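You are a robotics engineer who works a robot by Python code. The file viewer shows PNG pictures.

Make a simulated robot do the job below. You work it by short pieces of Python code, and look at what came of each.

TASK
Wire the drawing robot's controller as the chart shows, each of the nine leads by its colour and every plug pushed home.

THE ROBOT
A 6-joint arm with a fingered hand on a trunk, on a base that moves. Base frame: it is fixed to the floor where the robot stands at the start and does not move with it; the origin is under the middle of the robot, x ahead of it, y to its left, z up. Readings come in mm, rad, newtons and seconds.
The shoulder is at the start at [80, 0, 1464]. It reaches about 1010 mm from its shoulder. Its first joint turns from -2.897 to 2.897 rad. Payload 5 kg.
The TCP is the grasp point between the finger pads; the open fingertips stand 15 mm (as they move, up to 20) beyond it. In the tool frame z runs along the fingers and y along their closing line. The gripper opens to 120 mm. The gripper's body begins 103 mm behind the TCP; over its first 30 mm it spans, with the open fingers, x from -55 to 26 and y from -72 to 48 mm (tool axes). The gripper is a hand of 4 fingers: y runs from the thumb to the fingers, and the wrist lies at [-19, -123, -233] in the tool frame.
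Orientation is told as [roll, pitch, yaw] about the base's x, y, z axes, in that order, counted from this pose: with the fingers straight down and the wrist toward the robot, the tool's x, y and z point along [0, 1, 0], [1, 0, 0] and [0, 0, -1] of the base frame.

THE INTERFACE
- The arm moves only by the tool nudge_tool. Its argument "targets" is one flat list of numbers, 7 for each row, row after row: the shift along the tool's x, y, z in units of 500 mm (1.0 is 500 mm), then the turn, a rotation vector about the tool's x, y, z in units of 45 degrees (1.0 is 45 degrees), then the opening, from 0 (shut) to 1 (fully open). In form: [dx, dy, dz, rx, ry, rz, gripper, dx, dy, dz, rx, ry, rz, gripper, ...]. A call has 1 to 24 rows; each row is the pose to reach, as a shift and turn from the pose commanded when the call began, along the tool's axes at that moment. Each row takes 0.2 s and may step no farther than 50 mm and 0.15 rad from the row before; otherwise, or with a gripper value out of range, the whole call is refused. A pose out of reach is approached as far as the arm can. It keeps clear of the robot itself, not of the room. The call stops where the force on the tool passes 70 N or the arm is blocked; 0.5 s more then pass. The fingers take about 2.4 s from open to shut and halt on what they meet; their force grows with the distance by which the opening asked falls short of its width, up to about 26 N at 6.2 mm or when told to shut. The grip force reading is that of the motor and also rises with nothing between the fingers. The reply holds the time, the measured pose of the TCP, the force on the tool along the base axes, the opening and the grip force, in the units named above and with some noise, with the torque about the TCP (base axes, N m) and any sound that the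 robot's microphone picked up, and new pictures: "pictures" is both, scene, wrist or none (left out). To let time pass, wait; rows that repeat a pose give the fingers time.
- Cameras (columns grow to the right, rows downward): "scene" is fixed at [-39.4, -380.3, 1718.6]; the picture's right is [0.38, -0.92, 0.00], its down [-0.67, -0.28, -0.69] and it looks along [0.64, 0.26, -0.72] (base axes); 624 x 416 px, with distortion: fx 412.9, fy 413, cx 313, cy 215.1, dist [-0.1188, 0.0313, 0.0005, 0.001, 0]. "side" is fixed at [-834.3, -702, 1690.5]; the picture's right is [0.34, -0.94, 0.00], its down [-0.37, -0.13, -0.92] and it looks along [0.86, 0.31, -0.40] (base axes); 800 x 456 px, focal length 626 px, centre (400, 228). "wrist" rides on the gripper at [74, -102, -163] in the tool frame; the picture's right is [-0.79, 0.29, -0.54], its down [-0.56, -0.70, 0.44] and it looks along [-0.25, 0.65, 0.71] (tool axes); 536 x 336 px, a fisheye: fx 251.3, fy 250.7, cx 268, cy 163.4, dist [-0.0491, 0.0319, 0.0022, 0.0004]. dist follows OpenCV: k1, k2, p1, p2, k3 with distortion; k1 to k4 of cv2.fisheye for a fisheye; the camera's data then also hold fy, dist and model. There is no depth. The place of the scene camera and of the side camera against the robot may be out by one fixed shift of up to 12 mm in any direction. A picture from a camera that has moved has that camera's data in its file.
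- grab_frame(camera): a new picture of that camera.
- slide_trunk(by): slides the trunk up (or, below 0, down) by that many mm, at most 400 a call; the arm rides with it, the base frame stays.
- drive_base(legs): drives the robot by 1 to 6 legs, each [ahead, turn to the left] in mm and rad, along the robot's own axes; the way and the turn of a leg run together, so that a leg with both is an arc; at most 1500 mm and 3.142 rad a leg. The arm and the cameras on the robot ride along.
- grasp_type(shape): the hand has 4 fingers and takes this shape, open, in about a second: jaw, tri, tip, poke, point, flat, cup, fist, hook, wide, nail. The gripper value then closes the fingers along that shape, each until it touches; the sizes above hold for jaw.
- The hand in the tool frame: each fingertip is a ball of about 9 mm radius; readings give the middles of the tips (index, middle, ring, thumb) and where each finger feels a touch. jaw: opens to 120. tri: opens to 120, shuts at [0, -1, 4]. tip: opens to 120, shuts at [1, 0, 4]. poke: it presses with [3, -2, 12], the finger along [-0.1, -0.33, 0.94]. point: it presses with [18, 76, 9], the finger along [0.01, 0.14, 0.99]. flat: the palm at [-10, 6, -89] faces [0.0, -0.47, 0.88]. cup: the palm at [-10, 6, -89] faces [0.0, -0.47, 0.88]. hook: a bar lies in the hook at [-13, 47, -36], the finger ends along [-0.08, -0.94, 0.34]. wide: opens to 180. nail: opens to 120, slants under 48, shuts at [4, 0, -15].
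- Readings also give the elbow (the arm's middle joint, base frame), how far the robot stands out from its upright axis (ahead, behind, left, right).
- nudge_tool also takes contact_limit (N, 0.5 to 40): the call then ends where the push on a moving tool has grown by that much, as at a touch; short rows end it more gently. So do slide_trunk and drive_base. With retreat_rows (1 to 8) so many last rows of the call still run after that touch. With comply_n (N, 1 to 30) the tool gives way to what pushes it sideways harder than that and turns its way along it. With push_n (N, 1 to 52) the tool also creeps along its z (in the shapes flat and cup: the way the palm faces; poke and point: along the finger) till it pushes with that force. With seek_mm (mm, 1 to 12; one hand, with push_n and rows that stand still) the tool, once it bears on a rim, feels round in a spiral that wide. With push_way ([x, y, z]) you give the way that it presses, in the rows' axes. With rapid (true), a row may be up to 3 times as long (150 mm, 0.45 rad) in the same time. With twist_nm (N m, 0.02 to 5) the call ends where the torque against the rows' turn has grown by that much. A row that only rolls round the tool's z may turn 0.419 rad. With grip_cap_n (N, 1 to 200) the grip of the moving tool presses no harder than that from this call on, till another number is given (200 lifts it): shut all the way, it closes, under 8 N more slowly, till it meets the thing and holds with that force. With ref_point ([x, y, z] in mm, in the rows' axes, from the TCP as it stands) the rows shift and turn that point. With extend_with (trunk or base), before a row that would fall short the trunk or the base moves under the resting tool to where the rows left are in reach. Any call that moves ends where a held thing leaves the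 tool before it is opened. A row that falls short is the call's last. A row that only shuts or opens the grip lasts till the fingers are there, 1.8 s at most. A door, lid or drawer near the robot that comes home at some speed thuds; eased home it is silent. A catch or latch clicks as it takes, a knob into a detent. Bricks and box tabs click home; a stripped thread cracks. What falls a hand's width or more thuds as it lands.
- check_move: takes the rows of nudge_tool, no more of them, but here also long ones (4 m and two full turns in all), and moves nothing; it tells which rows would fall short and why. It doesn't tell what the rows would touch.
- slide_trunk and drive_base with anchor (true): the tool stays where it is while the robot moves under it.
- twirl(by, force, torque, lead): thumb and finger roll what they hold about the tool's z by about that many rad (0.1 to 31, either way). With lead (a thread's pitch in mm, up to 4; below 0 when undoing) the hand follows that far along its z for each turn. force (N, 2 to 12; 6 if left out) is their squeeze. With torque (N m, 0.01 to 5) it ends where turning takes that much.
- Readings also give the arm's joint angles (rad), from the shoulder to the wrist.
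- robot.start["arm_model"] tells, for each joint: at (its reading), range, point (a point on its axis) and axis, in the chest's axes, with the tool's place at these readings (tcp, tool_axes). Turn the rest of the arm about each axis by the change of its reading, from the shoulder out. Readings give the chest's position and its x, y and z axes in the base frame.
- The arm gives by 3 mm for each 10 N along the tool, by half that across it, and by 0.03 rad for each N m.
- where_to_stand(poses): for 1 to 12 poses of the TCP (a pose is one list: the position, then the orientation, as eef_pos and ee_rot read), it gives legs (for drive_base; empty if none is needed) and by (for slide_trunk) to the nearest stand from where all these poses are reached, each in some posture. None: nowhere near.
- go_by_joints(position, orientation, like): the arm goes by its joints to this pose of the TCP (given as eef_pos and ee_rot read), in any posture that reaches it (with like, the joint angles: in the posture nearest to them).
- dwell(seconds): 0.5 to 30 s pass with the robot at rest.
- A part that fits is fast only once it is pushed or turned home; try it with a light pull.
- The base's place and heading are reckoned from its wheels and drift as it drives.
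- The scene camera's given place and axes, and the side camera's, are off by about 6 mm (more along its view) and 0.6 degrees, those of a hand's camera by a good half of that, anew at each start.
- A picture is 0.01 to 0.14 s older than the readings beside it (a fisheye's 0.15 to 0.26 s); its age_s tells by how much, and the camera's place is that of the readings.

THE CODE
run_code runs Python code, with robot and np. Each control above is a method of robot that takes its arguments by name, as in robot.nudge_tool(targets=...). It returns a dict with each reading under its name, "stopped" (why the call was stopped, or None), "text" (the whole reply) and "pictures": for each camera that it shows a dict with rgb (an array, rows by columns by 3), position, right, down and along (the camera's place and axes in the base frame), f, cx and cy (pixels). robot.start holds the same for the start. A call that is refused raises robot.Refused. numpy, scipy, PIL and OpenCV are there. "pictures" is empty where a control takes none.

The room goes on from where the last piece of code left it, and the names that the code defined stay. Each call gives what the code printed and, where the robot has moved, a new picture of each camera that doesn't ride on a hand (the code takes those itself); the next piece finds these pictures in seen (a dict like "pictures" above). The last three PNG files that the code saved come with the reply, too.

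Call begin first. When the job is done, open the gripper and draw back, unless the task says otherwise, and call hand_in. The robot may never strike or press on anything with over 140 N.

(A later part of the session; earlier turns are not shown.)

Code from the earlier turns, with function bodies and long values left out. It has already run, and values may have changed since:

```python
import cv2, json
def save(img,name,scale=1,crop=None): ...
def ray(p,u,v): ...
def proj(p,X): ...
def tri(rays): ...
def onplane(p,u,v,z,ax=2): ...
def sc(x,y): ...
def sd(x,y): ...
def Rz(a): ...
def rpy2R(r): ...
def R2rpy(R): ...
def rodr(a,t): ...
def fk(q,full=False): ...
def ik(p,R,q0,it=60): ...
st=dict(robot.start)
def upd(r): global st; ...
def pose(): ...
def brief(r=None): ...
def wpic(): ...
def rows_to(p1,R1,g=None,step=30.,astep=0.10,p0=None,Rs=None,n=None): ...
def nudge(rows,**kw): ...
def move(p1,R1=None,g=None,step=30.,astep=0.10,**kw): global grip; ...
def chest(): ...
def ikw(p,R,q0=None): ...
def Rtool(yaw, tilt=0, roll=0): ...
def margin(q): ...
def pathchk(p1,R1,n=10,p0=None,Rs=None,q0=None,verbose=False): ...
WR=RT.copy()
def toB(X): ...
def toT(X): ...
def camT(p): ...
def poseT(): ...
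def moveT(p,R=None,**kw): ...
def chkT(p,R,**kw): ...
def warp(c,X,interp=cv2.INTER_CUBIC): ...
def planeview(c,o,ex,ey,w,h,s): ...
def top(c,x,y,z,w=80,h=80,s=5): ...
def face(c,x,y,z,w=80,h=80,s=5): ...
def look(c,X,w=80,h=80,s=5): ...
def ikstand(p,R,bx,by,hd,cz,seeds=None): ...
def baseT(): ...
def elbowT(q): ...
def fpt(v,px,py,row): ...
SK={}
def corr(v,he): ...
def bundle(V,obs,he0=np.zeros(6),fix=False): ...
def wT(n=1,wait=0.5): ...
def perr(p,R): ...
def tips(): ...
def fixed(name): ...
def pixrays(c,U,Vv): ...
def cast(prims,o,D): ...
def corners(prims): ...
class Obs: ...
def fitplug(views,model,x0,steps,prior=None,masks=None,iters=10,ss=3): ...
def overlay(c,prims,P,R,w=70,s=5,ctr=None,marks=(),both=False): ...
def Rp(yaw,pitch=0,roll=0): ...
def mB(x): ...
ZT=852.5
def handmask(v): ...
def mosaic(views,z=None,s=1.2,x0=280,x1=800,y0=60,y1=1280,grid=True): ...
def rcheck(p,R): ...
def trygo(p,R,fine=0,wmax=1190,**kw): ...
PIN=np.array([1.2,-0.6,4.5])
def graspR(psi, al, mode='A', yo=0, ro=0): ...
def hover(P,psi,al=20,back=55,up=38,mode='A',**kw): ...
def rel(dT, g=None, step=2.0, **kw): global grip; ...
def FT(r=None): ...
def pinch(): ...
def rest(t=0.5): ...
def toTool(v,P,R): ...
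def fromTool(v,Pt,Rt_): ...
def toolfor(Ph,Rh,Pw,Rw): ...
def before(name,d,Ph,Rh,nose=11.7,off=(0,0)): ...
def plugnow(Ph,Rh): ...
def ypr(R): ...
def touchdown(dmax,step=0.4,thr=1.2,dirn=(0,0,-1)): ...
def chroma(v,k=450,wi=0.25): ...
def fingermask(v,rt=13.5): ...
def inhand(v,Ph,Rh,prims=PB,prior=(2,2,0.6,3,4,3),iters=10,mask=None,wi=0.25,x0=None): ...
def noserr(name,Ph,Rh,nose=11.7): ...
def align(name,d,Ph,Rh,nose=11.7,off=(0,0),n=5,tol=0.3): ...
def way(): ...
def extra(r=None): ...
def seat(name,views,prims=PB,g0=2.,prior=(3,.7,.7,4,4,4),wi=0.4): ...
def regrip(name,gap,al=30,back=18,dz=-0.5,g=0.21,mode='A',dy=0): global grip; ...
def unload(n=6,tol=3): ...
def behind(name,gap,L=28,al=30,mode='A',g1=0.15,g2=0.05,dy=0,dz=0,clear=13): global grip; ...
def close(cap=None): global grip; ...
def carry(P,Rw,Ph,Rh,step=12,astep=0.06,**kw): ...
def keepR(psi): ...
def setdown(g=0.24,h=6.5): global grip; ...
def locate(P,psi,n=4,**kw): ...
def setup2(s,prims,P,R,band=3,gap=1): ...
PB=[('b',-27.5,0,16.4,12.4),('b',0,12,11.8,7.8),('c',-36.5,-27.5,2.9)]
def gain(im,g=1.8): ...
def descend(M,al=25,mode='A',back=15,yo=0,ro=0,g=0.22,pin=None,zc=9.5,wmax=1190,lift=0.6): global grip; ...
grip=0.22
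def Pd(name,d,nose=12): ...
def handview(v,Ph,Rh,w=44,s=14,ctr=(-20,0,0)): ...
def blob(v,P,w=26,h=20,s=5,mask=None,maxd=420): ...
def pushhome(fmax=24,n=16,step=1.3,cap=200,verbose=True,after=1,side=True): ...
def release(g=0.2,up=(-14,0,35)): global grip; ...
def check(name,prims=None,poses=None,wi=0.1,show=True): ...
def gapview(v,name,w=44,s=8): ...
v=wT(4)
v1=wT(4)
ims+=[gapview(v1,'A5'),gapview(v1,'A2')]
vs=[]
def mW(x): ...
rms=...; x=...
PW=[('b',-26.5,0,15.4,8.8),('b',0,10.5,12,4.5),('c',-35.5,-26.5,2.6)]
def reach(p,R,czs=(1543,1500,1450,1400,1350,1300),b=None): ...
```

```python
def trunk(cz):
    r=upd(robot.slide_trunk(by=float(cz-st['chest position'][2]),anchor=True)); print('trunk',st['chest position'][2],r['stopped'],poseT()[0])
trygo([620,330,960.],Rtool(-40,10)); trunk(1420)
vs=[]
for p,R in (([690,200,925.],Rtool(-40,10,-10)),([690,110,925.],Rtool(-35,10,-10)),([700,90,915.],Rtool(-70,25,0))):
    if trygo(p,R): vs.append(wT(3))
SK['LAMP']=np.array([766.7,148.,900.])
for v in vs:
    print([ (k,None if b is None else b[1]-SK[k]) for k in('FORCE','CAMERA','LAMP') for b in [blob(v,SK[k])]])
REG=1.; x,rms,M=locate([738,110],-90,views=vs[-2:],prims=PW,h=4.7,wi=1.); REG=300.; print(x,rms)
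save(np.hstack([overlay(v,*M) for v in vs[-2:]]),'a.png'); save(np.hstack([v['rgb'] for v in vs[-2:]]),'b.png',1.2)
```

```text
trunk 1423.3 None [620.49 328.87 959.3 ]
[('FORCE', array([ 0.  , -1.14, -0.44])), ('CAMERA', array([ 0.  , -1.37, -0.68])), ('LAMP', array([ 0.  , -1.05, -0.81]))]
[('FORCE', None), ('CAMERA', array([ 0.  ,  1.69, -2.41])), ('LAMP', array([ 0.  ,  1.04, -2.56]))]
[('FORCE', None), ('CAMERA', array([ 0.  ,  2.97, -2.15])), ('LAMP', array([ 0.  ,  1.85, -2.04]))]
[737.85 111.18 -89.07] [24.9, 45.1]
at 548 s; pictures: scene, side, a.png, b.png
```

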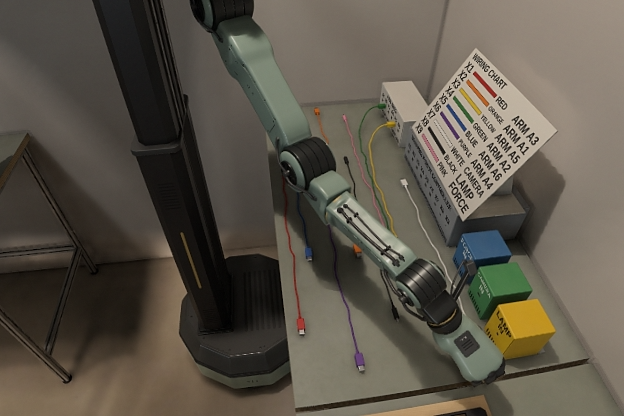

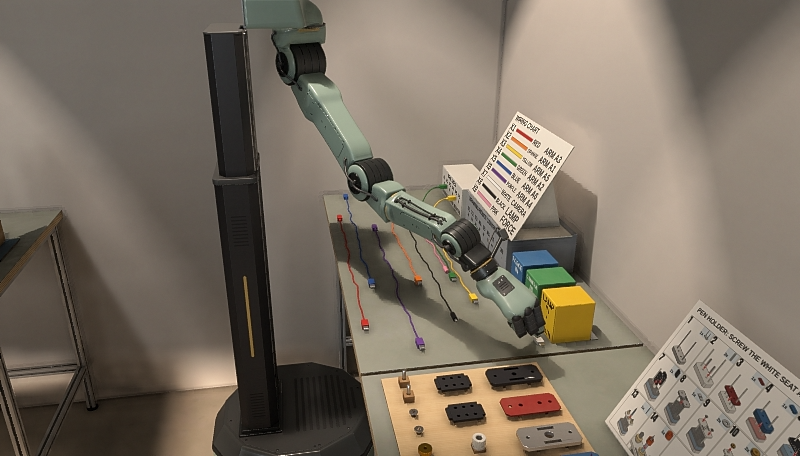

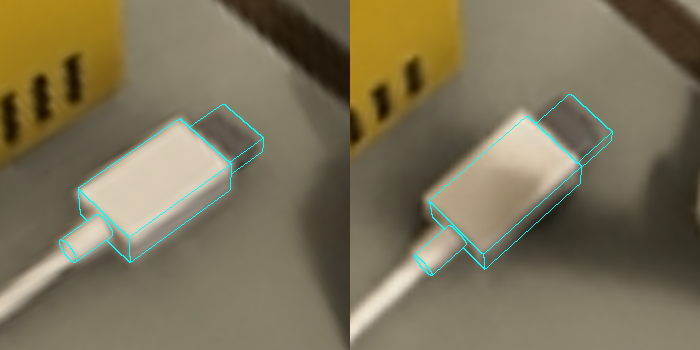

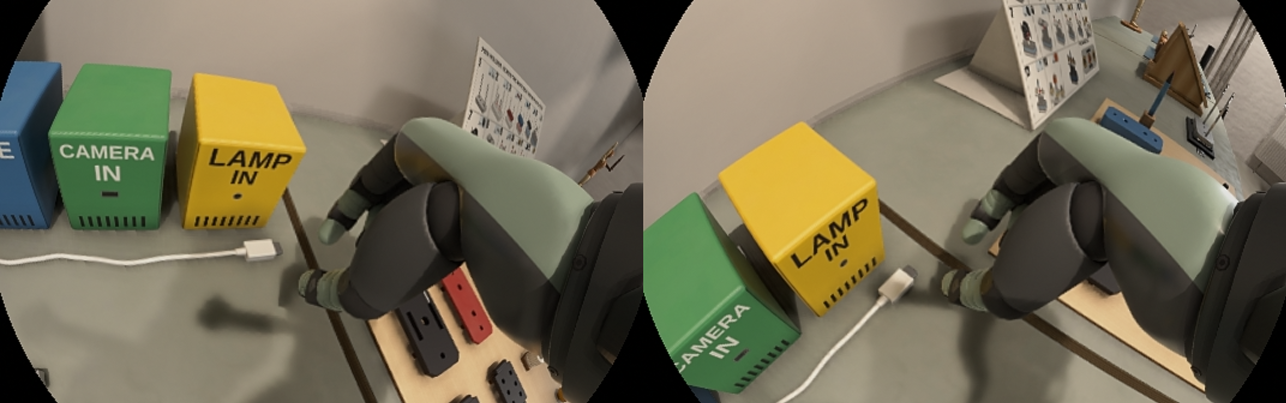

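```python
def topdrag(M,dest,dpsi,h=9,al=25,back=13,yaw=None,f=3.,g=0.01):
    global grip
    psi=ypr(M[2])[0]; G=M[1]-M[2][:,0]*back; G[2]=ZT+h+9; grip=g
    R=Rtool(psi if psi<0 else psi-180,al) if yaw is None else Rtool(yaw,al)
    if not (trygo(G+[-3,0,25]-R@PIN,R,fine=1) and trygo(G+[0,0,5]-R@PIN,R,fine=2,contact_limit=4)): return False
    print(touchdown(9,0.7,thr=2.0)[-2:],pinch()-G)
    v=wT(); im=overlay(v,*M)
    p,Rc=poseT(); G=pinch(); R1=Rz(np.radians(dpsi))@Rc; G1=np.array([dest[0],dest[1],G[2]])
    rows=rows_to(toB(G1-R1@PIN),WR@R1,n=20)
    r=nudge(rows,push_n=f,push_way=[float(a) for a in Rc.T@[0,0,-1]]); print(extra(),pinch(),FT())
    v=wT(); rel([0,0,30],step=5)
    return np.hstack([im,look(v,G1-[0,0,12],70,70,5)])
im=topdrag(M,[672,135],30)
save(im,'a.png')
```

```text
[(876.0, 1.95), (876.5, 2.99)] [-0.22 -0.32  2.94]
[] [672.74 134.31 864.64] [-0.87 -0.3   2.8 ]
at 568 s; pictures: scene, side, a.png
```

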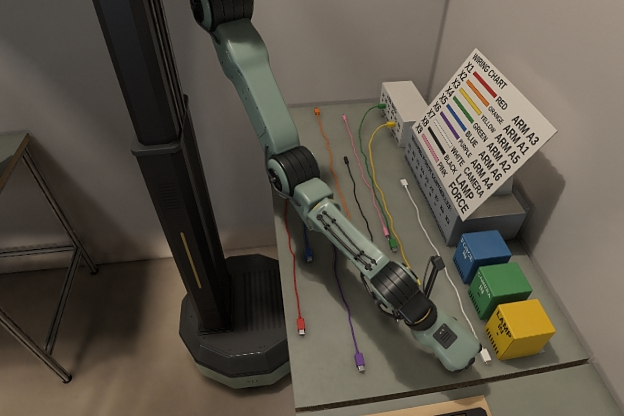

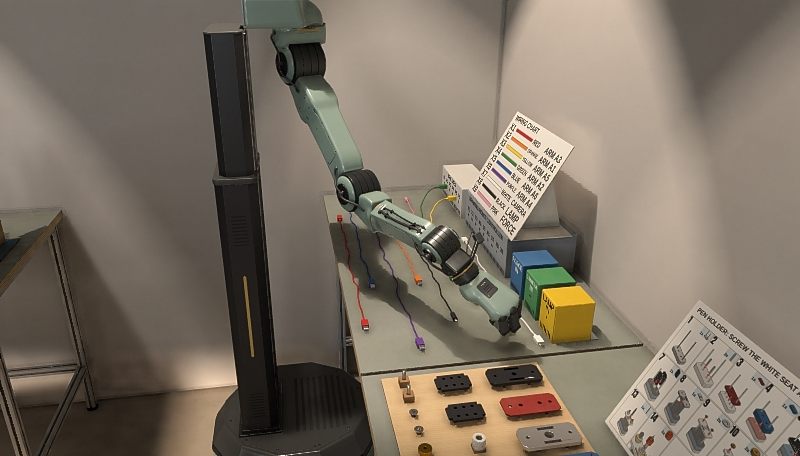

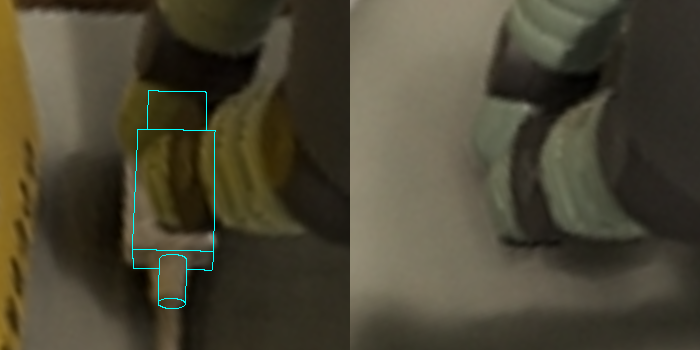

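```python
def sweep(A,B,R,f=1.5,g=0.0,n=20,R1=None):
    global grip
    grip=g; G=np.array([A[0],A[1],ZT+9.5])
    if not (trygo(G+[-6,0,35]-R@PIN,R,fine=1) and trygo(G+[0,0,18]-R@PIN,R,fine=1,contact_limit=4) and trygo(G+[0,0,4]-R@PIN,R,contact_limit=4)): print('fail',FT(),pinch()); return False
    print(touchdown(9,0.7,thr=1.0)[-2:],pinch()-G,FT())
    G=pinch(); Rc=poseT()[1]; R1=Rc if R1 is None else R1
    rows=rows_to(toB(np.array([B[0],B[1],G[2]])-R1@PIN),WR@R1,n=n)
    r=nudge(rows,push_n=f,push_way=[float(a) for a in Rc.T@[0,0,-1]]); print(extra(),pinch(),FT())
    rel([0,0,35],step=5); return True
nudge([[0]*6+[0.01]]*2,grip_cap_n=11)
sweep([750,165],[635,165],Rtool(-90,25),g=0.01)
trygo([640,130,930.],Rtool(-30,10)); v=wT(2)
save(mosaic([v],x0=560,x1=790,y0=60,y1=400,s=2.5),'a.png')
```

```text
[(870.3, 3.19)] [-3.79  1.65  5.74] [-0.01  0.66  3.84]
[] [630.76 165.94 868.25] [1.71 0.16 1.9 ]
at 589 s; pictures: scene, side, a.png
```

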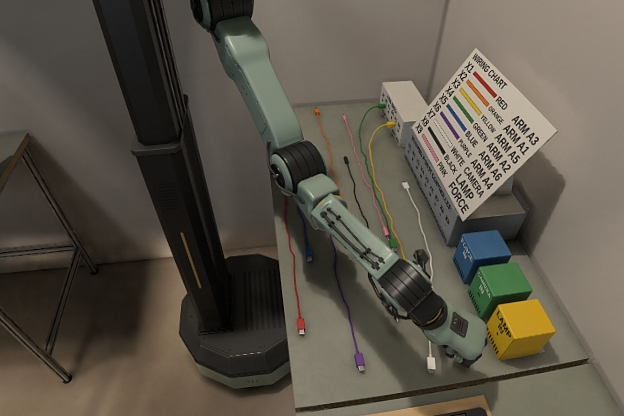

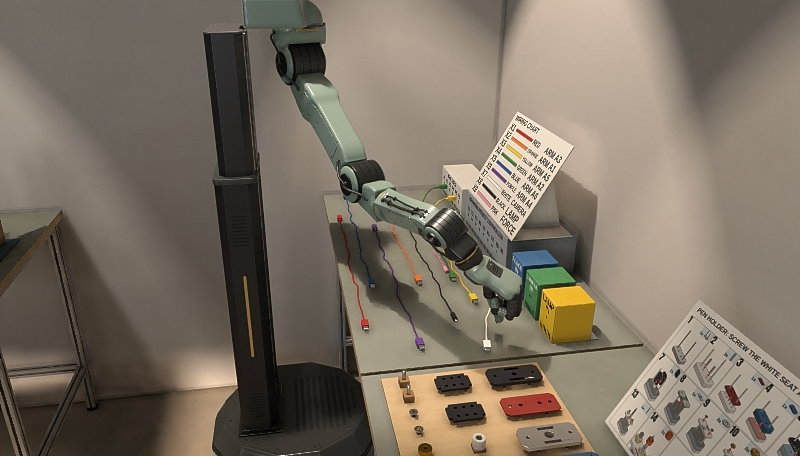

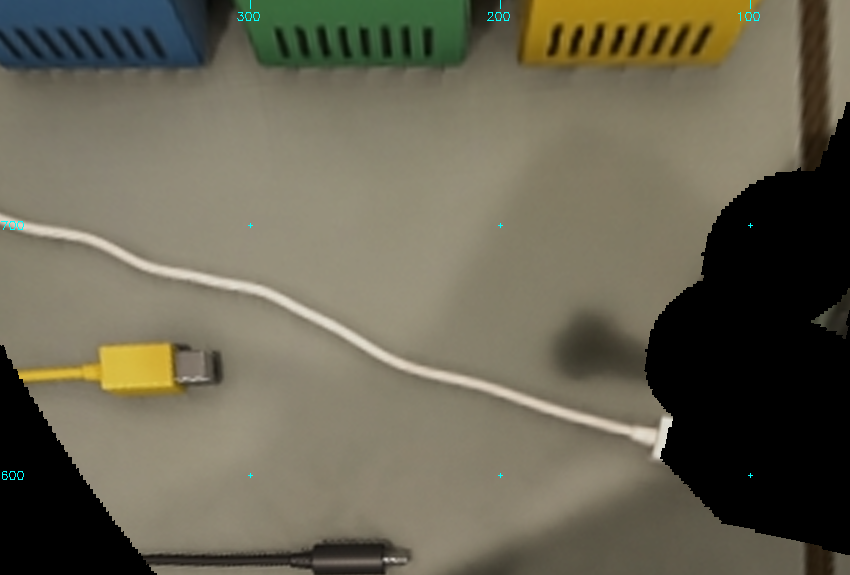

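```python
def spot(P,psi,prims,h,al=45,mode='B',wi=0.1,reg=300.,ahead=35,up=55,back=18,n=3):
    global REG,grip
    grip=0.22; R=graspR(psi,al,mode); a=Rp(psi)[:,0]; G=np.array([P[0],P[1],ZT+h])-a*back
    if mode=='A': ok=trygo(G+[0,0,32]-a*38-R@PIN,R)
    else: ok=trygo(G+[0,0,up]+a*ahead-R@PIN,R)
    if not ok: return None,None,None
    v=wT(n); REG=reg; x,rms,M=locate(P,psi,views=[v],prims=prims,h=h,wi=wi); REG=300.; print('spot',x,rms)
    return v,M,gain(overlay(v,*M,both=True,w=60),1.3)
print(reach([612,130,866],graspR(-103,45,'B')),reach(SK['CAMERA']-[22,0,-4],graspR(0,45,'B')))
trygo([630,150,940.],Rtool(-15,-10))
v,M,im=spot([608,112],-103,PW,4.5,wi=1.,reg=1.); save(im,'a.png')
```

```text
['0.69/204', '0.94/191', '1.14/184', '1.23/183', '1.11/186', '1.00/191'] ['  --  ', '  --  ', '  --  ', '  --  ', '  --  ', '0.22/268']
spot [610.88 113.25 -99.56] [39.4]
at 595 s; pictures: scene, side, a.png
```

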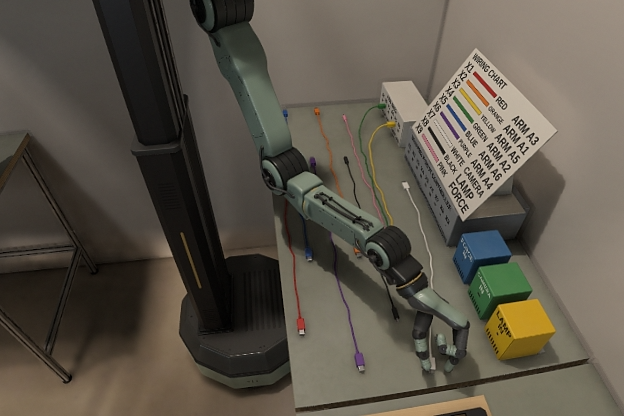

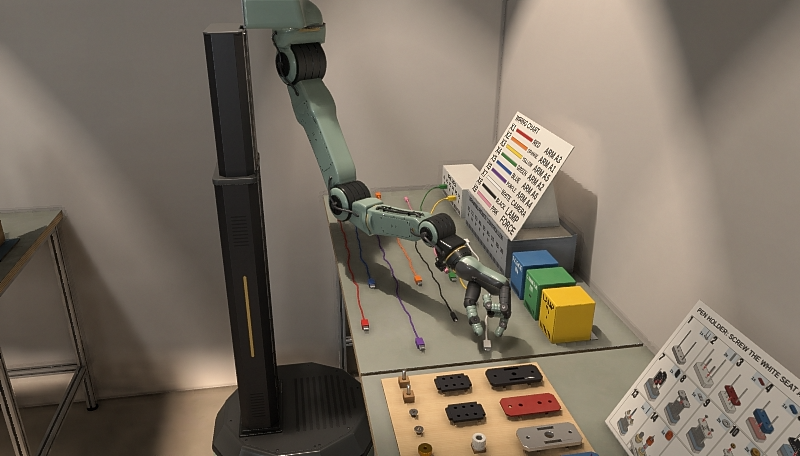

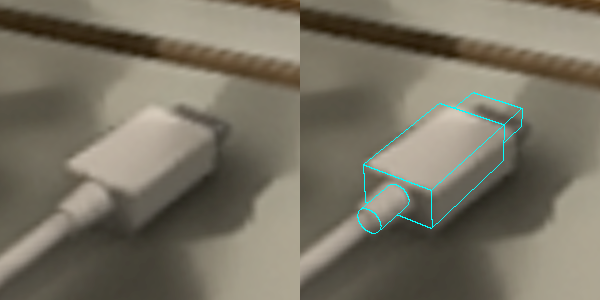

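```python
def unlook(c,X,px,py,w,s):
    d=X-c['position']; d/=np.linalg.norm(d); ex=np.cross(d,[0,0,1.]); ex/=np.linalg.norm(ex); ey=np.cross(d,ex)
    Q=X+((px+.5)/s-w/2)*ex+((py+.5)/s-w/2)*ey; r=Q-c['position']; return c['position'],r/np.linalg.norm(r)
def manual(v,M,pts,L,ztop,h,w=60,s=5):
    # pts: rear-left, rear-right, front-right, front-left corners of the top face in the overlay picture
    X=M[1]+M[2]@[-8,0,0]; Q=[]
    for px,py in pts:
        o,d=unlook(v,X,px,py,w,s); Q.append(o+d*(ZT+ztop-o[2])/d[2])
    Q=np.array(Q); a=(Q[2]+Q[3]-Q[0]-Q[1])/2; b=(Q[0]+Q[3]-Q[1]-Q[2])/2; c=Q.mean(0)
    psi=np.degrees(np.arctan2(a[1],a[0])); print('manual',np.linalg.norm(a),np.linalg.norm(b),psi,np.degrees(np.arctan2(b[1],b[0]))-90)
    P=c+Rp(psi)[:,0]*L/2; P[2]=ZT+h; return M[0],P,Rp(psi)
M=manual(v,M,[(67,164),(134,193),(214,134),(150,107)],26.5,8.8,4.4); print(M[1])
ims=[overlay(v,*M,w=60)]
print(reach([680,254,866],graspR(-15,45,'B')),reach([680,254,866],graspR(-40,45,'B')))
if descend(M,al=45,mode='B',back=14,ro=2.5,g=0.21):
    v0=wT(2); close(cap=8); v1=wT(2); Ph,Rh=toTool(v1,M[1],M[2])
    rel([0,0,20],step=4); v2=wT(3); print(st['finger_gap'],st['gripper_force'],st.get('touch'))
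    ims+=[overlay(v0,*M,w=60),overlay(v1,*M,w=60),overlay(v2,PW,*fromTool(v2,Ph,Rh),w=60,both=True)]
save(gain(np.hstack(ims),1.3),'a.png')
```

```text
manual 25.527250635894244 16.006593209420753 -104.78184622311089 -104.60289459709873
[607.8  114.35 856.9 ]
['  --  ', '  --  ', '0.03/220', '0.26/206', '0.31/203', '0.23/204'] ['0.20/199', '0.41/184', '0.57/177', '0.67/175', '0.58/176', '0.50/180']
down [-0.4  -0.7  -0.96] [(865.0, 0.7), (864.3, 1.04)] [0.09 0.11 0.57] tip z 8.282331813366113 8.800684579261429
gripped 13.0 8.0 [-0.09  0.18 -0.06] [[2.0, 8.3, 5.0], None, None, [0.9, -8.1, 4.8]] []
13.0 7.8 [[1.9, 9.3, 6.6], None, None, [1.6, -7.9, 5.6]]
at 613 s; pictures: scene, side, a.png
```

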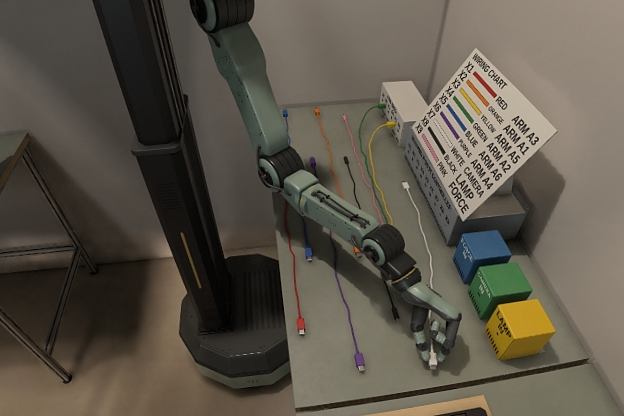

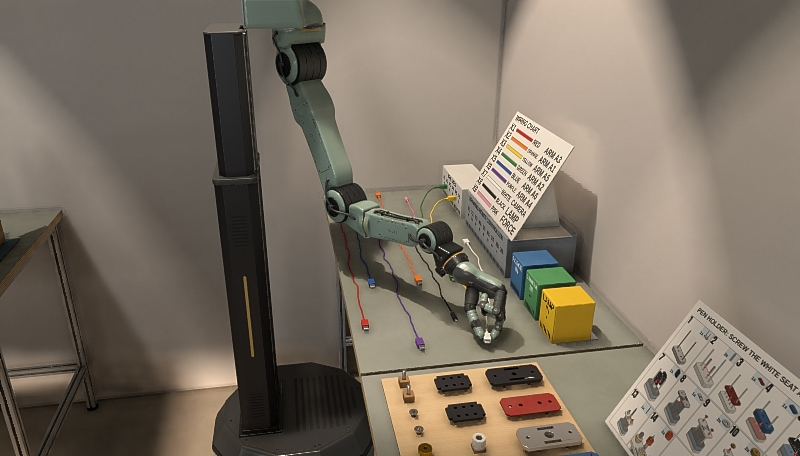

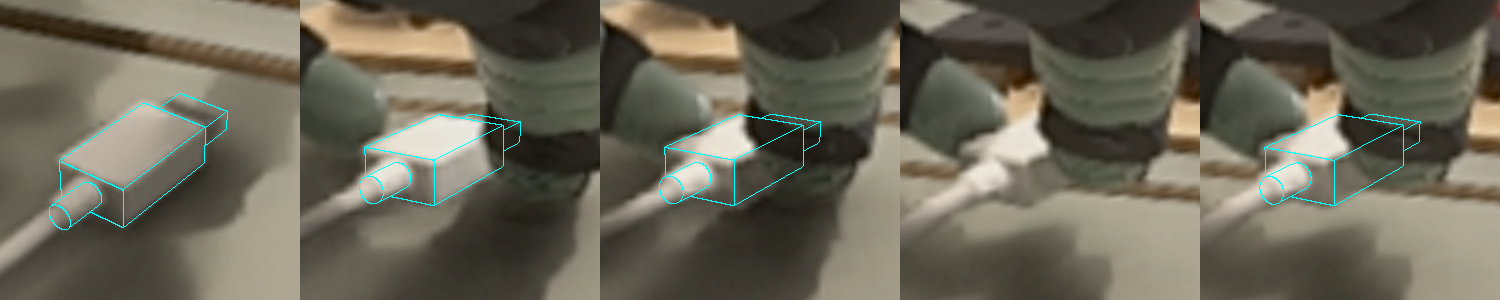

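```python
print(carry([697,103,875],keepR(-88),Ph,Rh))
P,psi=setdown(g=0.21); print(P,psi); WHR=(P,psi)
rel([0,0,40],step=10)
trygo([640,280,950.],graspR(-90,35,'B'))
trunk(1500)
v,M,im=spot([642,325],-90,PB,6.3); save(im,'a.png')
print(reach(SK['X3']-[22,0,-4],graspR(0,45,'B')),reach(SK['X4']-[22,0,-4],graspR(0,45,'B')),reach(M[1],graspR(-90,45,'B')))
```

```text
True
set [698.45 115.23 861.83] (865.2, 1.83)
[699.38 101.98 857.87] -88.06322104737396
trunk 1495.5 None [640.84 278.87 950.7 ]
spot [641.07 327.52 -87.33] [16.1]
['0.60/120', '0.71/116', '0.62/118', '0.53/127', '0.43/143', '0.34/165'] ['0.53/133', '0.64/129', '0.55/131', '0.46/139', '0.37/154', '0.28/174'] ['1.21/126', '1.08/118', '0.92/114', '0.78/116', '0.66/124', '0.56/136']
at 633 s; pictures: scene, side, a.png
```

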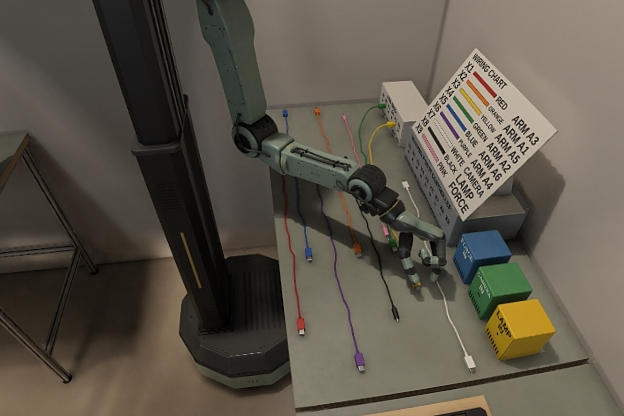

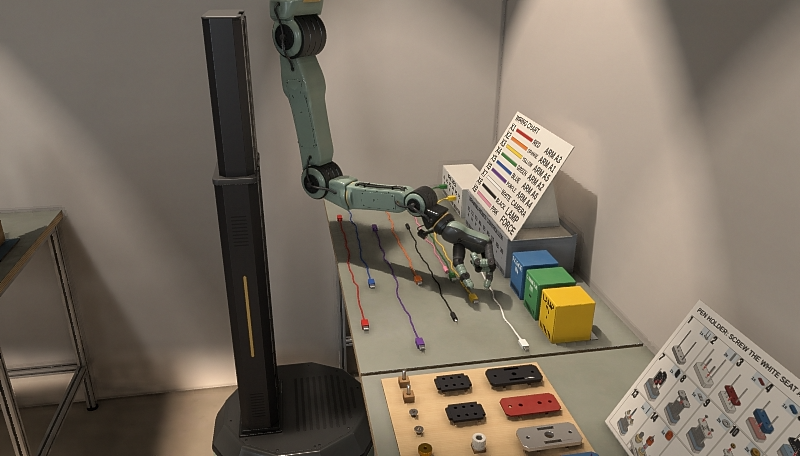

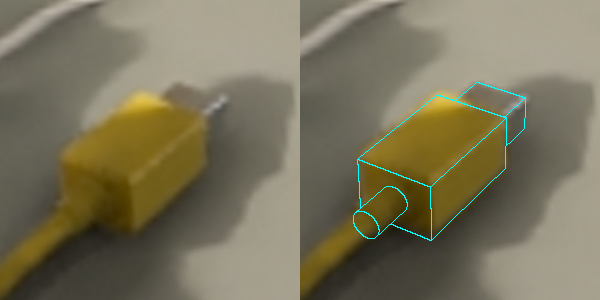

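```python
trygo([660,230,950.],graspR(-90,40,'B')); trunk(1400)
v,M,im=spot(WHR[0],WHR[1],PW,4.4,wi=1.,reg=1.)
save(im,'a.png'); save(mosaic([v],x0=560,x1=800,y0=-80,y1=250,s=2),'b.png')
print(reach([705,28,866],graspR(-90,45,'B')))
```

```text
trunk 1401.1 None [658.44 227.93 950.3 ]
spot [703.9  100.79 -68.17] [27.2]
['  --  ', '  --  ', '  --  ', '  --  ', '0.64/252', '0.83/249']
at 638 s; pictures: scene, side, a.png, b.png
```

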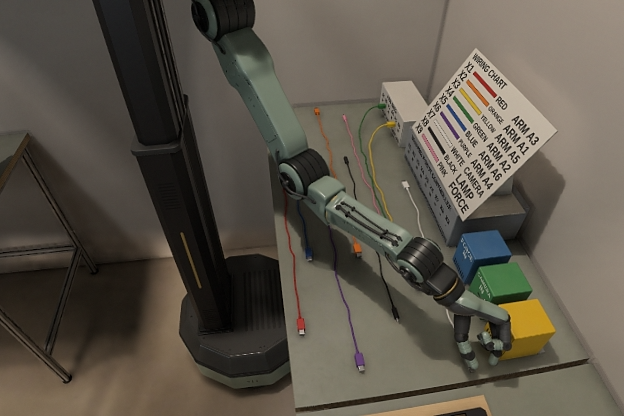

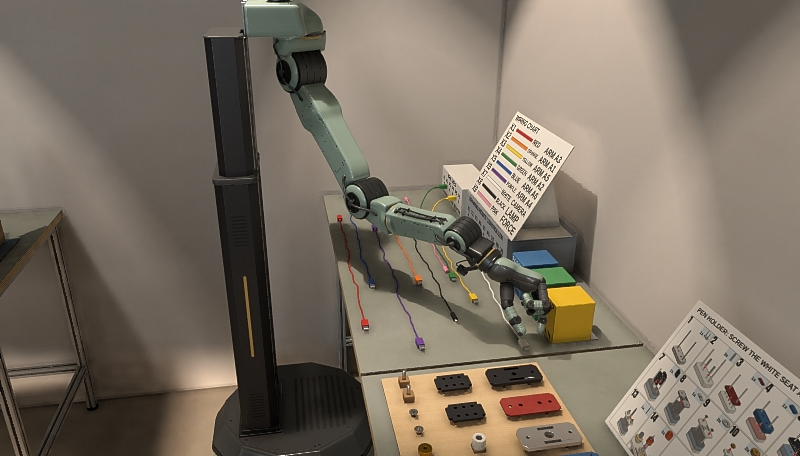

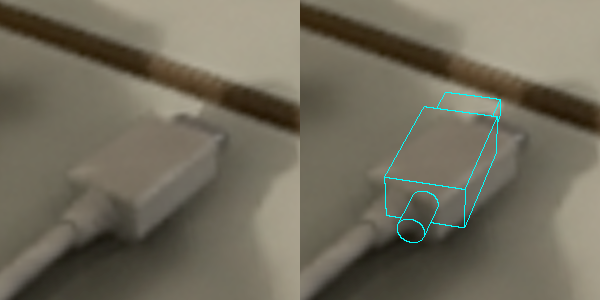

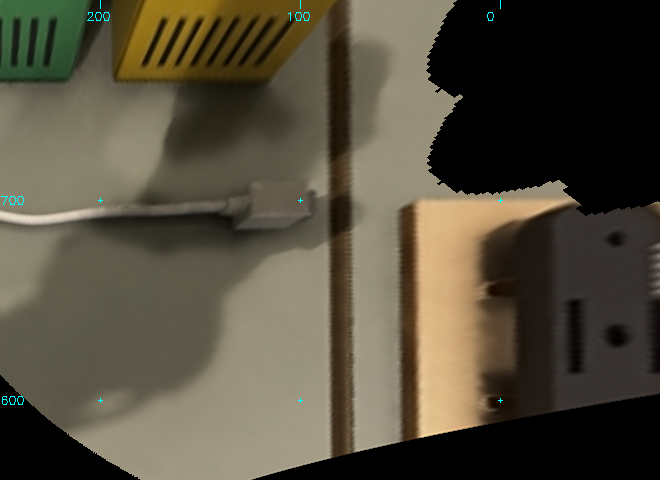

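```python
trygo([650,250,960.],Rtool(-10,0)); trunk(1540)
trygo([680,600,940.],Rtool(-55,20)); v=wT(2)
save(mosaic([v],x0=600,x1=790,y0=560,y1=860,s=2.5),'a.png')
sweep([741,672],[696,668],Rtool(-90,25),g=0.01,n=10)
trygo([670,640,915.],Rtool(-20,15)); v=wT(3)
save(mosaic([v],x0=600,x1=790,y0=560,y1=860,s=2.5),'b.png')
```

```text
trunk 1540.9 None [649.88 247.76 961.3 ]
[(865.1, -0.4), (865.5, 2.13)] [-1.52  1.43  0.55] [ 0.82 -0.77  2.31]
[] [697.43 667.71 862.59] [1.32 0.27 0.  ]
at 668 s; pictures: scene, side, a.png, b.png
```

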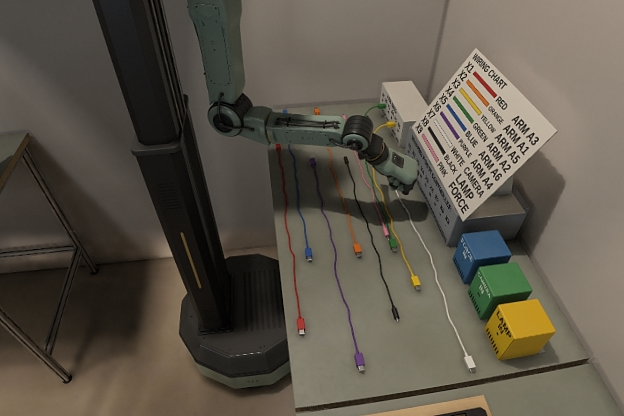

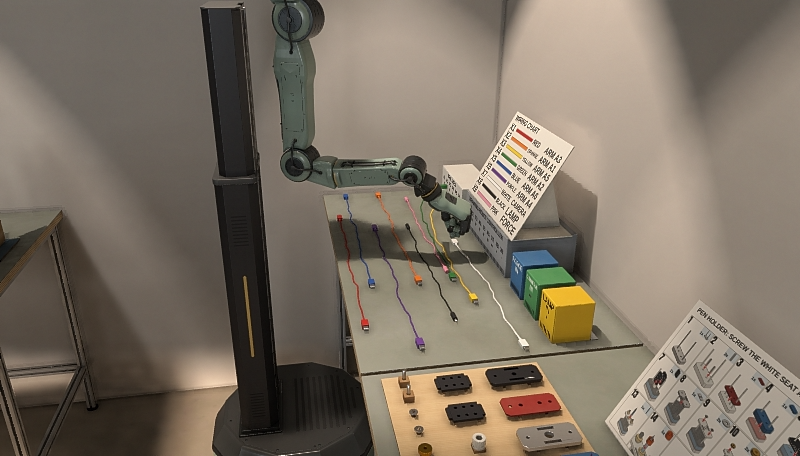

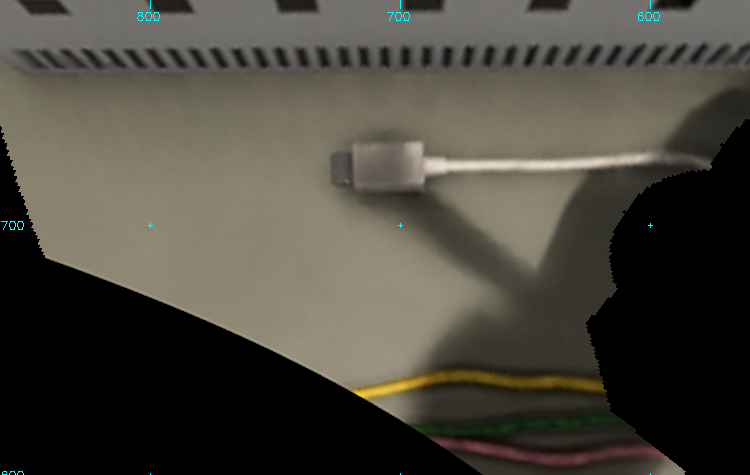

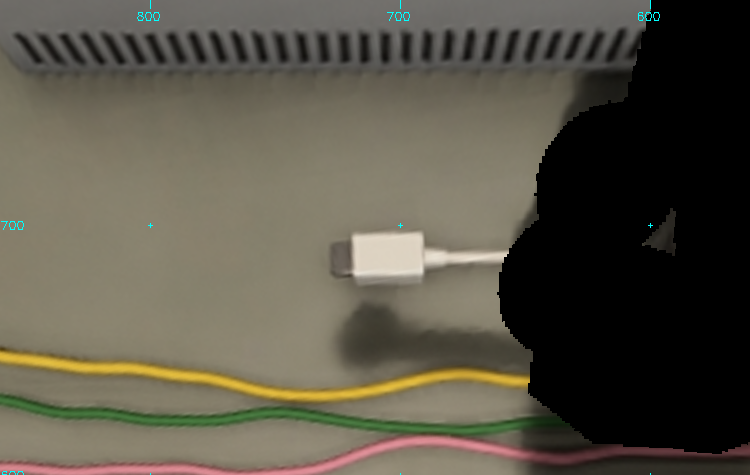

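```python
PW=[('b',-26,0,15.8,8.8),('b',0,10.5,12,4.5),('c',-35,-26,2.6)]
REG=1.; x,rms,M=locate([686.5,717.5],90,views=[v],prims=PW,h=4.4,wi=1.,n=1); REG=300.; print(x,rms)
ims=[overlay(v,*M,w=60)]
def pick(M,al,mode,back,ro=0,cap=10,g=0.21,lift=25,**kw):
    global Ph,Rh
    if not descend(M,al=al,mode=mode,back=back,ro=ro,g=g,**kw): return None
    v0=wT(2); close(cap=cap); v1=wT(2); Ph,Rh=toTool(v1,M[1],M[2])
    rel([0,0,lift],step=4); v2=wT(3); print('lifted',st['finger_gap'],st['gripper_force'],st.get('touch'))
    return v2,gain(np.hstack([overlay(v0,*M,w=60),overlay(v1,*M,w=60),overlay(v2,M[0],*fromTool(v2,Ph,Rh),w=60,both=True)]),1.3)
v2,im=pick(M,27,'A',15,ro=-1.5,cap=9)
save(np.hstack(ims+[im]),'a.png')
```

```text
[685.85 718.09  91.1 ] [23.8]
down [-2.53 -0.56  1.74] [(866.4, -0.19), (867.6, 1.04)] [ 0.37 -0.14  0.41] tip z 11.741353371532796 10.74775915372686
gripped 10.2 8.6 [0.23 0.07 3.98] [[-0.9, 6.1, 7.4], None, None, [-1.5, -3.8, 7.0]] []
lifted 0.0 9.1 None
at 687 s; pictures: scene, side, a.png
```

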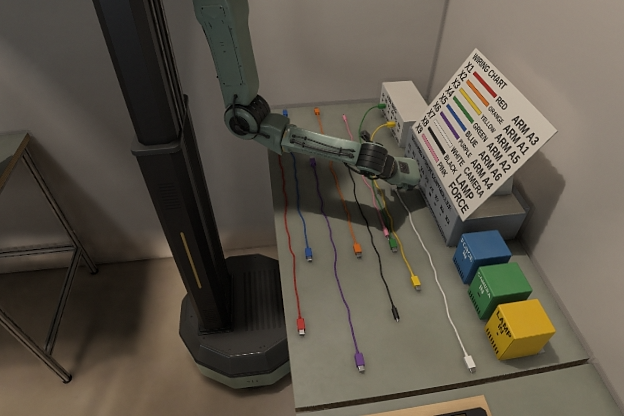

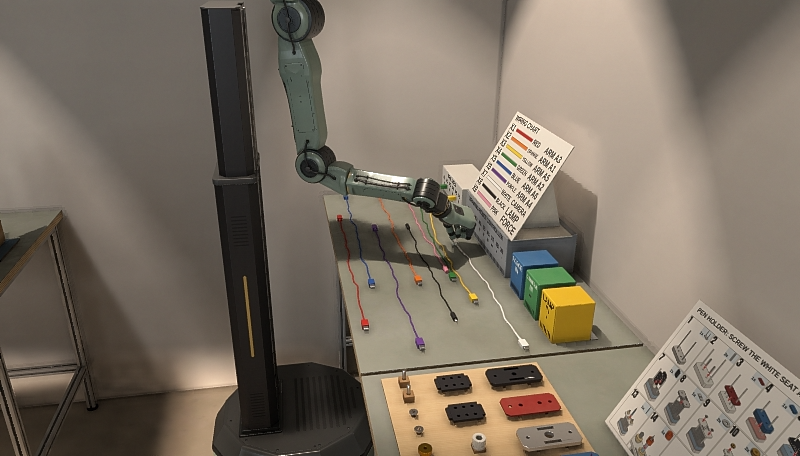

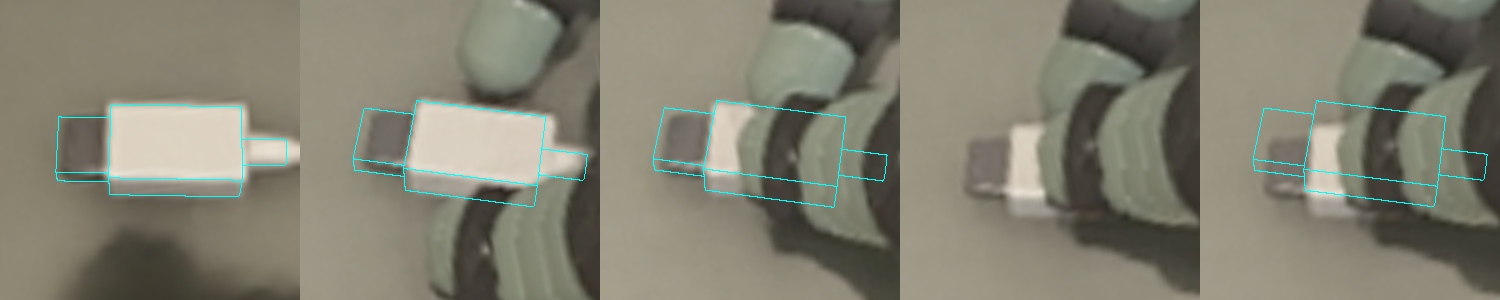

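```python
def descend(M,al=25,mode='A',back=15,yo=0,ro=0,g=0.22,pin=None,zc=9.5,wmax=1190,press=0):
    global grip
    pin=PIN if pin is None else pin
    psi=ypr(M[2])[0]; R=graspR(psi,al,mode,yo,ro); G=M[1]-M[2][:,0]*back; G[2]=ZT+zc; grip=g
    if not trygo(G+[0,0,28]-R@pin,R,fine=1,wmax=wmax): return False
    trygo(G+[0,0,15]-R@pin,R,fine=2,contact_limit=4,wmax=wmax)
    if st['stopped']: return False
    p,_=poseT(); r=rel(G-R@pin-p+[0,0,3],step=1.5,contact_limit=4)
    if r['stopped']: print('early touch',pinch()-G,FT()); return False
    rest(); e=G-R@pin-poseT()[0]; e[2]=0
    if np.linalg.norm(e)>1: rel(e)
    log=touchdown(8,0.6,thr=1.8)
    if not press:
        for i in range(3):
            if FT()[2]<1.5: break
            rel([0,0,0.5]); rest()
    p,R_=poseT(); t=tips()@R_.T+p
    print('down',pinch()-G,log[-2:],FT(),'tip z',t[0,2]-ZT,t[3,2]-ZT)
    return True
def close(cap=None,press=0):
    global grip
    grip=0.; kw={} if cap is None else dict(grip_cap_n=cap)
    if press: kw.update(push_n=press,push_way=[float(a) for a in poseT()[1].T@[0,0,-1]])
    nudge([[0]*6+[0.]]*(8 if press else 3),**kw); rest(); print('gripped',st['finger_gap'],st['gripper_force'],FT(),st.get('touch'),extra())
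def pick(M,al,mode,back,ro=0,cap=10,g=0.21,lift=25,press=0,**kw):
    global Ph,Rh
    if not descend(M,al=al,mode=mode,back=back,ro=ro,g=g,press=press,**kw): return None,None
    v0=wT(2); close(cap=cap); v1=wT(2); Ph,Rh=toTool(v1,M[1],M[2])
    rel([0,0,lift],step=4); v2=wT(3); print('lifted',st['finger_gap'],st['gripper_force'],st.get('touch'))
    return v2,gain(np.hstack([overlay(v0,*M,w=60),overlay(v1,*M,w=60),overlay(v2,M[0],*fromTool(v2,Ph,Rh),w=60,both=True)]),1.3)
grip=0.21; trygo([670,640,915.],Rtool(-20,15)); v=wT(3)
REG=1.; x,rms,M=locate(x[:2],x[2],views=[v],prims=PW,h=4.4,wi=1.,n=1); REG=300.; print(x,rms)
ims=[overlay(v,*M,w=60)]
v2,im=pick(M,23,'A',15,ro=-1.5,cap=8,press=1)
save(np.hstack(ims+[im]),'a.png')
```

```text
[680.7  717.51  96.54] [25.5]
down [-0.15 -1.17  0.7 ] [(868.1, 0.72), (866.5, 2.5)] [-0.44  0.19  2.2 ] tip z 10.244081719249948 10.149307641063956
gripped 10.4 3.6 [-0.52 -0.52  1.64] [[1.2, 8.3, 8.6], None, None, [-1.4, -9.3, 7.5]] []
lifted 7.6 3.7 [[-3.9, 11.2, 13.1], None, None, [-1.2, -4.0, 6.0]]
at 708 s; pictures: scene, side, a.png
```

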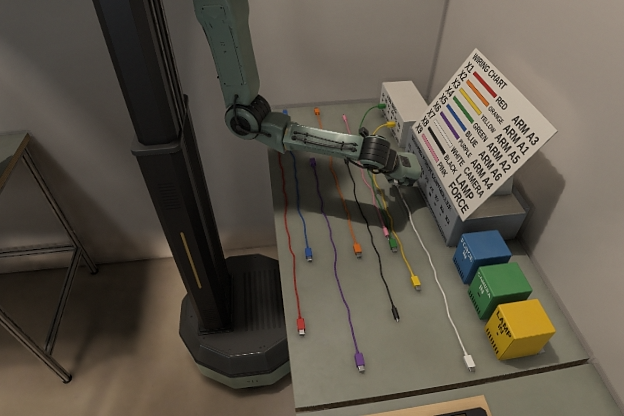

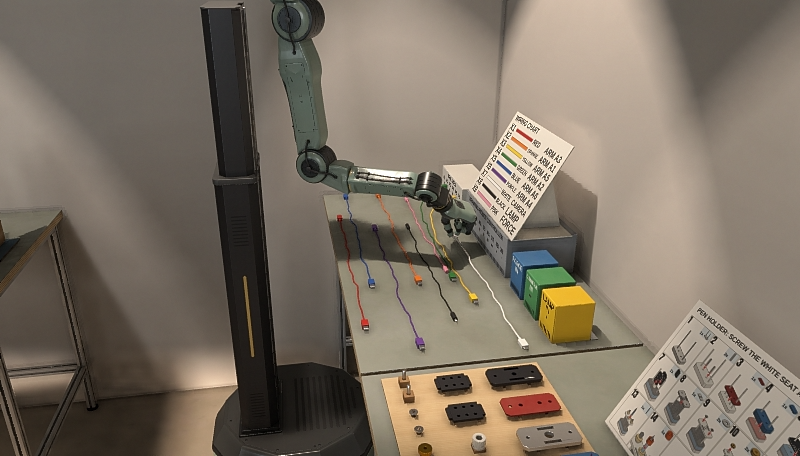

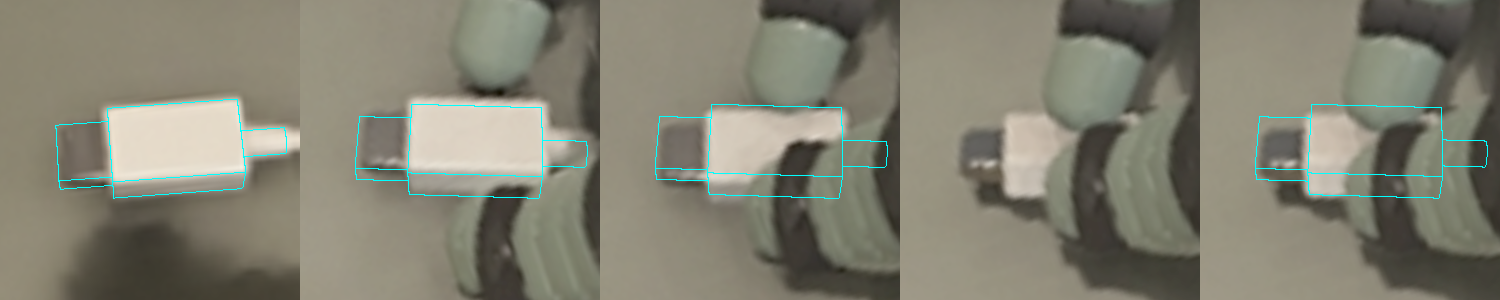

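```python
rel([0,0,-14],step=3)
G=pinch(); R1=graspR(15,23,'A',0,-1.5)
trygo(np.array([678,610,G[2]])-R1@PIN,R1,step=8,astep=0.06)
print(st['finger_gap'],st['gripper_force'],st.get('touch'))
v=wT(); ims=[look(v,pinch(),70,70,5)]
touchdown(12,1.0,thr=1.5); grip=0.24; nudge([[0]*6+[grip]]*2); rel([0,0,30],step=5)
trygo([640,560,920.],Rtool(-45,15)); v=wT(3)
save(mosaic([v],x0=540,x1=790,y0=400,y1=760,s=2.5),'b.png'); save(ims[0],'a.png')
```

```text
7.6 3.8 [[-4.4, 11.0, 13.7], None, None, [-1.4, -3.9, 6.2]]
at 727 s; pictures: scene, side, b.png, a.png
```

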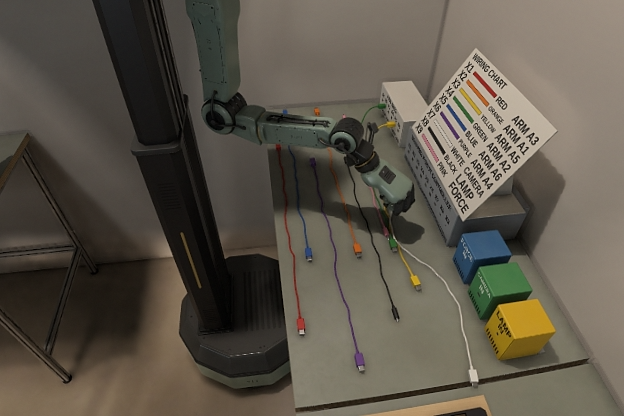

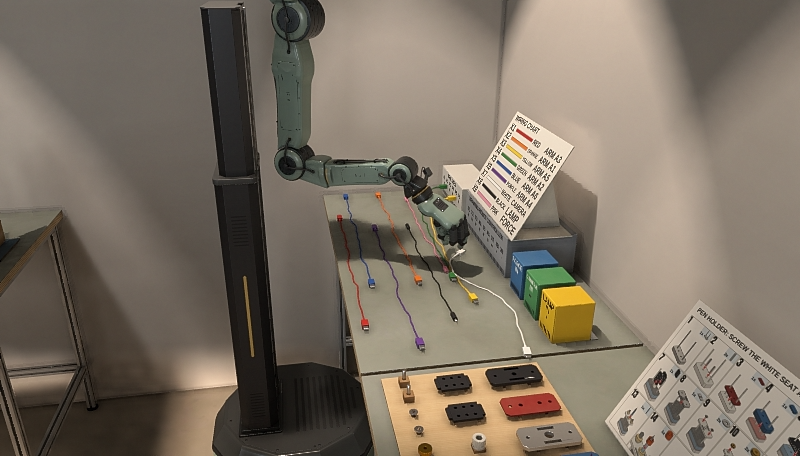

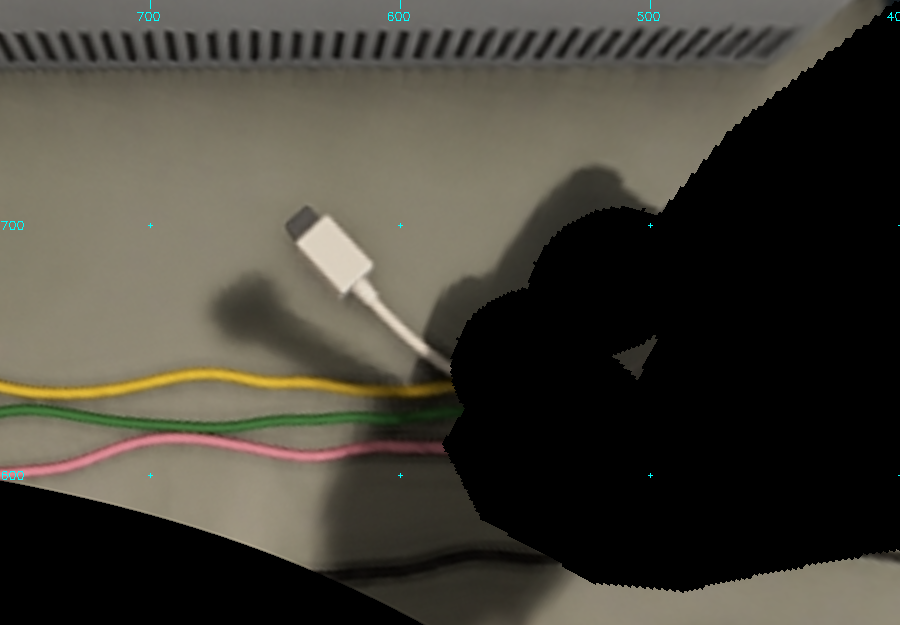

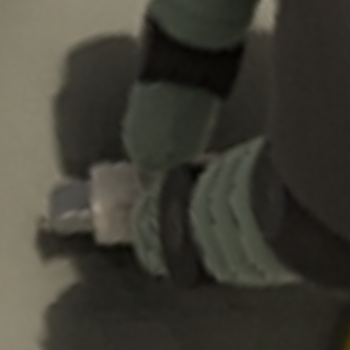

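```python
REG=1.; x,rms,M=locate([696.5,634.5],40,views=[v],prims=PW,h=4.4,wi=1.,n=1); REG=300.; print(x,rms)
ims=[overlay(v,*M,w=60)]
trygo([640,590,960.],Rtool(20,0)); trygo([660,610,950.],Rtool(95,-30))
R=graspR(x[2],45,'B'); trygo(M[1]+M[2][:,0]*17+[0,0,55]-R@PIN,R); v=wT(3); ims.append(gain(overlay(v,*M,w=60,both=True),1.3))
save(np.hstack(ims),'a.png')
```

```text
[696.22 635.82  43.32] [22.4]
SKIP [706.48 646.32 915.93] (array([ 0.57,  0.42,  0.  ,  0.99,  0.84, -1.93, -3.  ]), np.float64(21.3), 0.0, np.float64(0.08)) [ 402.21  630.42 1184.19] [ 680.82  453.33 1094.53]
at 734 s; pictures: scene, side, a.png
```

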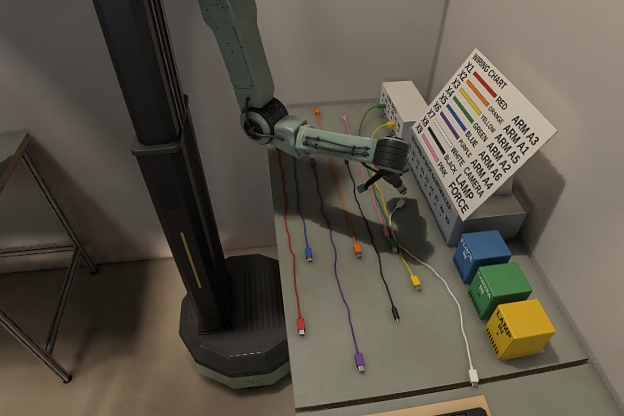

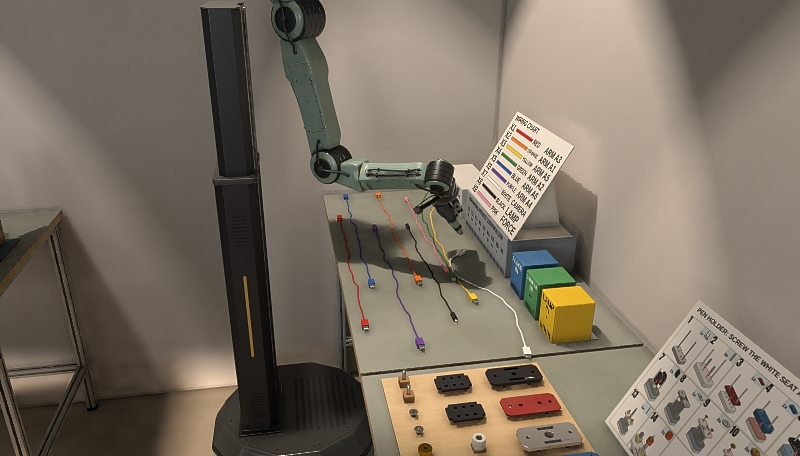

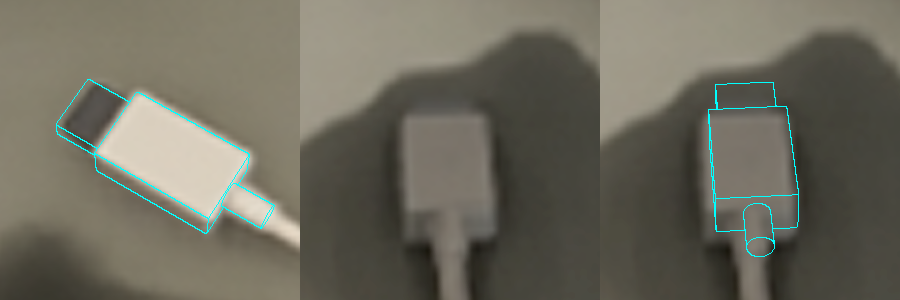

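```python
trygo([640,590,960.],Rtool(10,0))
upd(robot.grasp_type(shape='nail')); grip=0.22; nudge([[0]*6+[grip]]*2)
PINN=np.array([3.8,-0.5,-15.8])
R=graspR(43,12); G=M[1]-M[2][:,0]*14
trygo(G+[0,0,30]-M[2][:,0]*38-R@PINN,R); v=wT(3)
REG=1.; x,rms,M=locate(x[:2],x[2],views=[v],prims=PW,h=4.4,wi=1.,n=1); REG=300.; print(x,rms,st['fingertips'])
ims=[overlay(v,*M,w=60)]
if descend(M,al=12,mode='A',back=14,g=0.215,pin=PINN,zc=11.5,press=1):
    v0=wT(2); ims.append(overlay(v0,*M,w=60)); print(st.get('touch'),st['torque'])
save(np.hstack(ims),'a.png'); save(v0['rgb'],'b.png',1.5)
```

```text
[695.5  636.7   44.74] [45.6] [[4.6, 23.5, -13.9], [-11.8, -4.8, -55.3], [-32.7, -7.5, -65.0], [2.7, -24.5, -16.7]]
down [ 0.53  0.31 -3.78] [(844.0, 0.02), (844.5, -0.11)] [ 0.25 -0.23 -0.02] tip z 6.669254239441102 8.774079455196102
None [0.02, -0.02, 0.0]
at 765 s; pictures: scene, side, a.png, b.png
```

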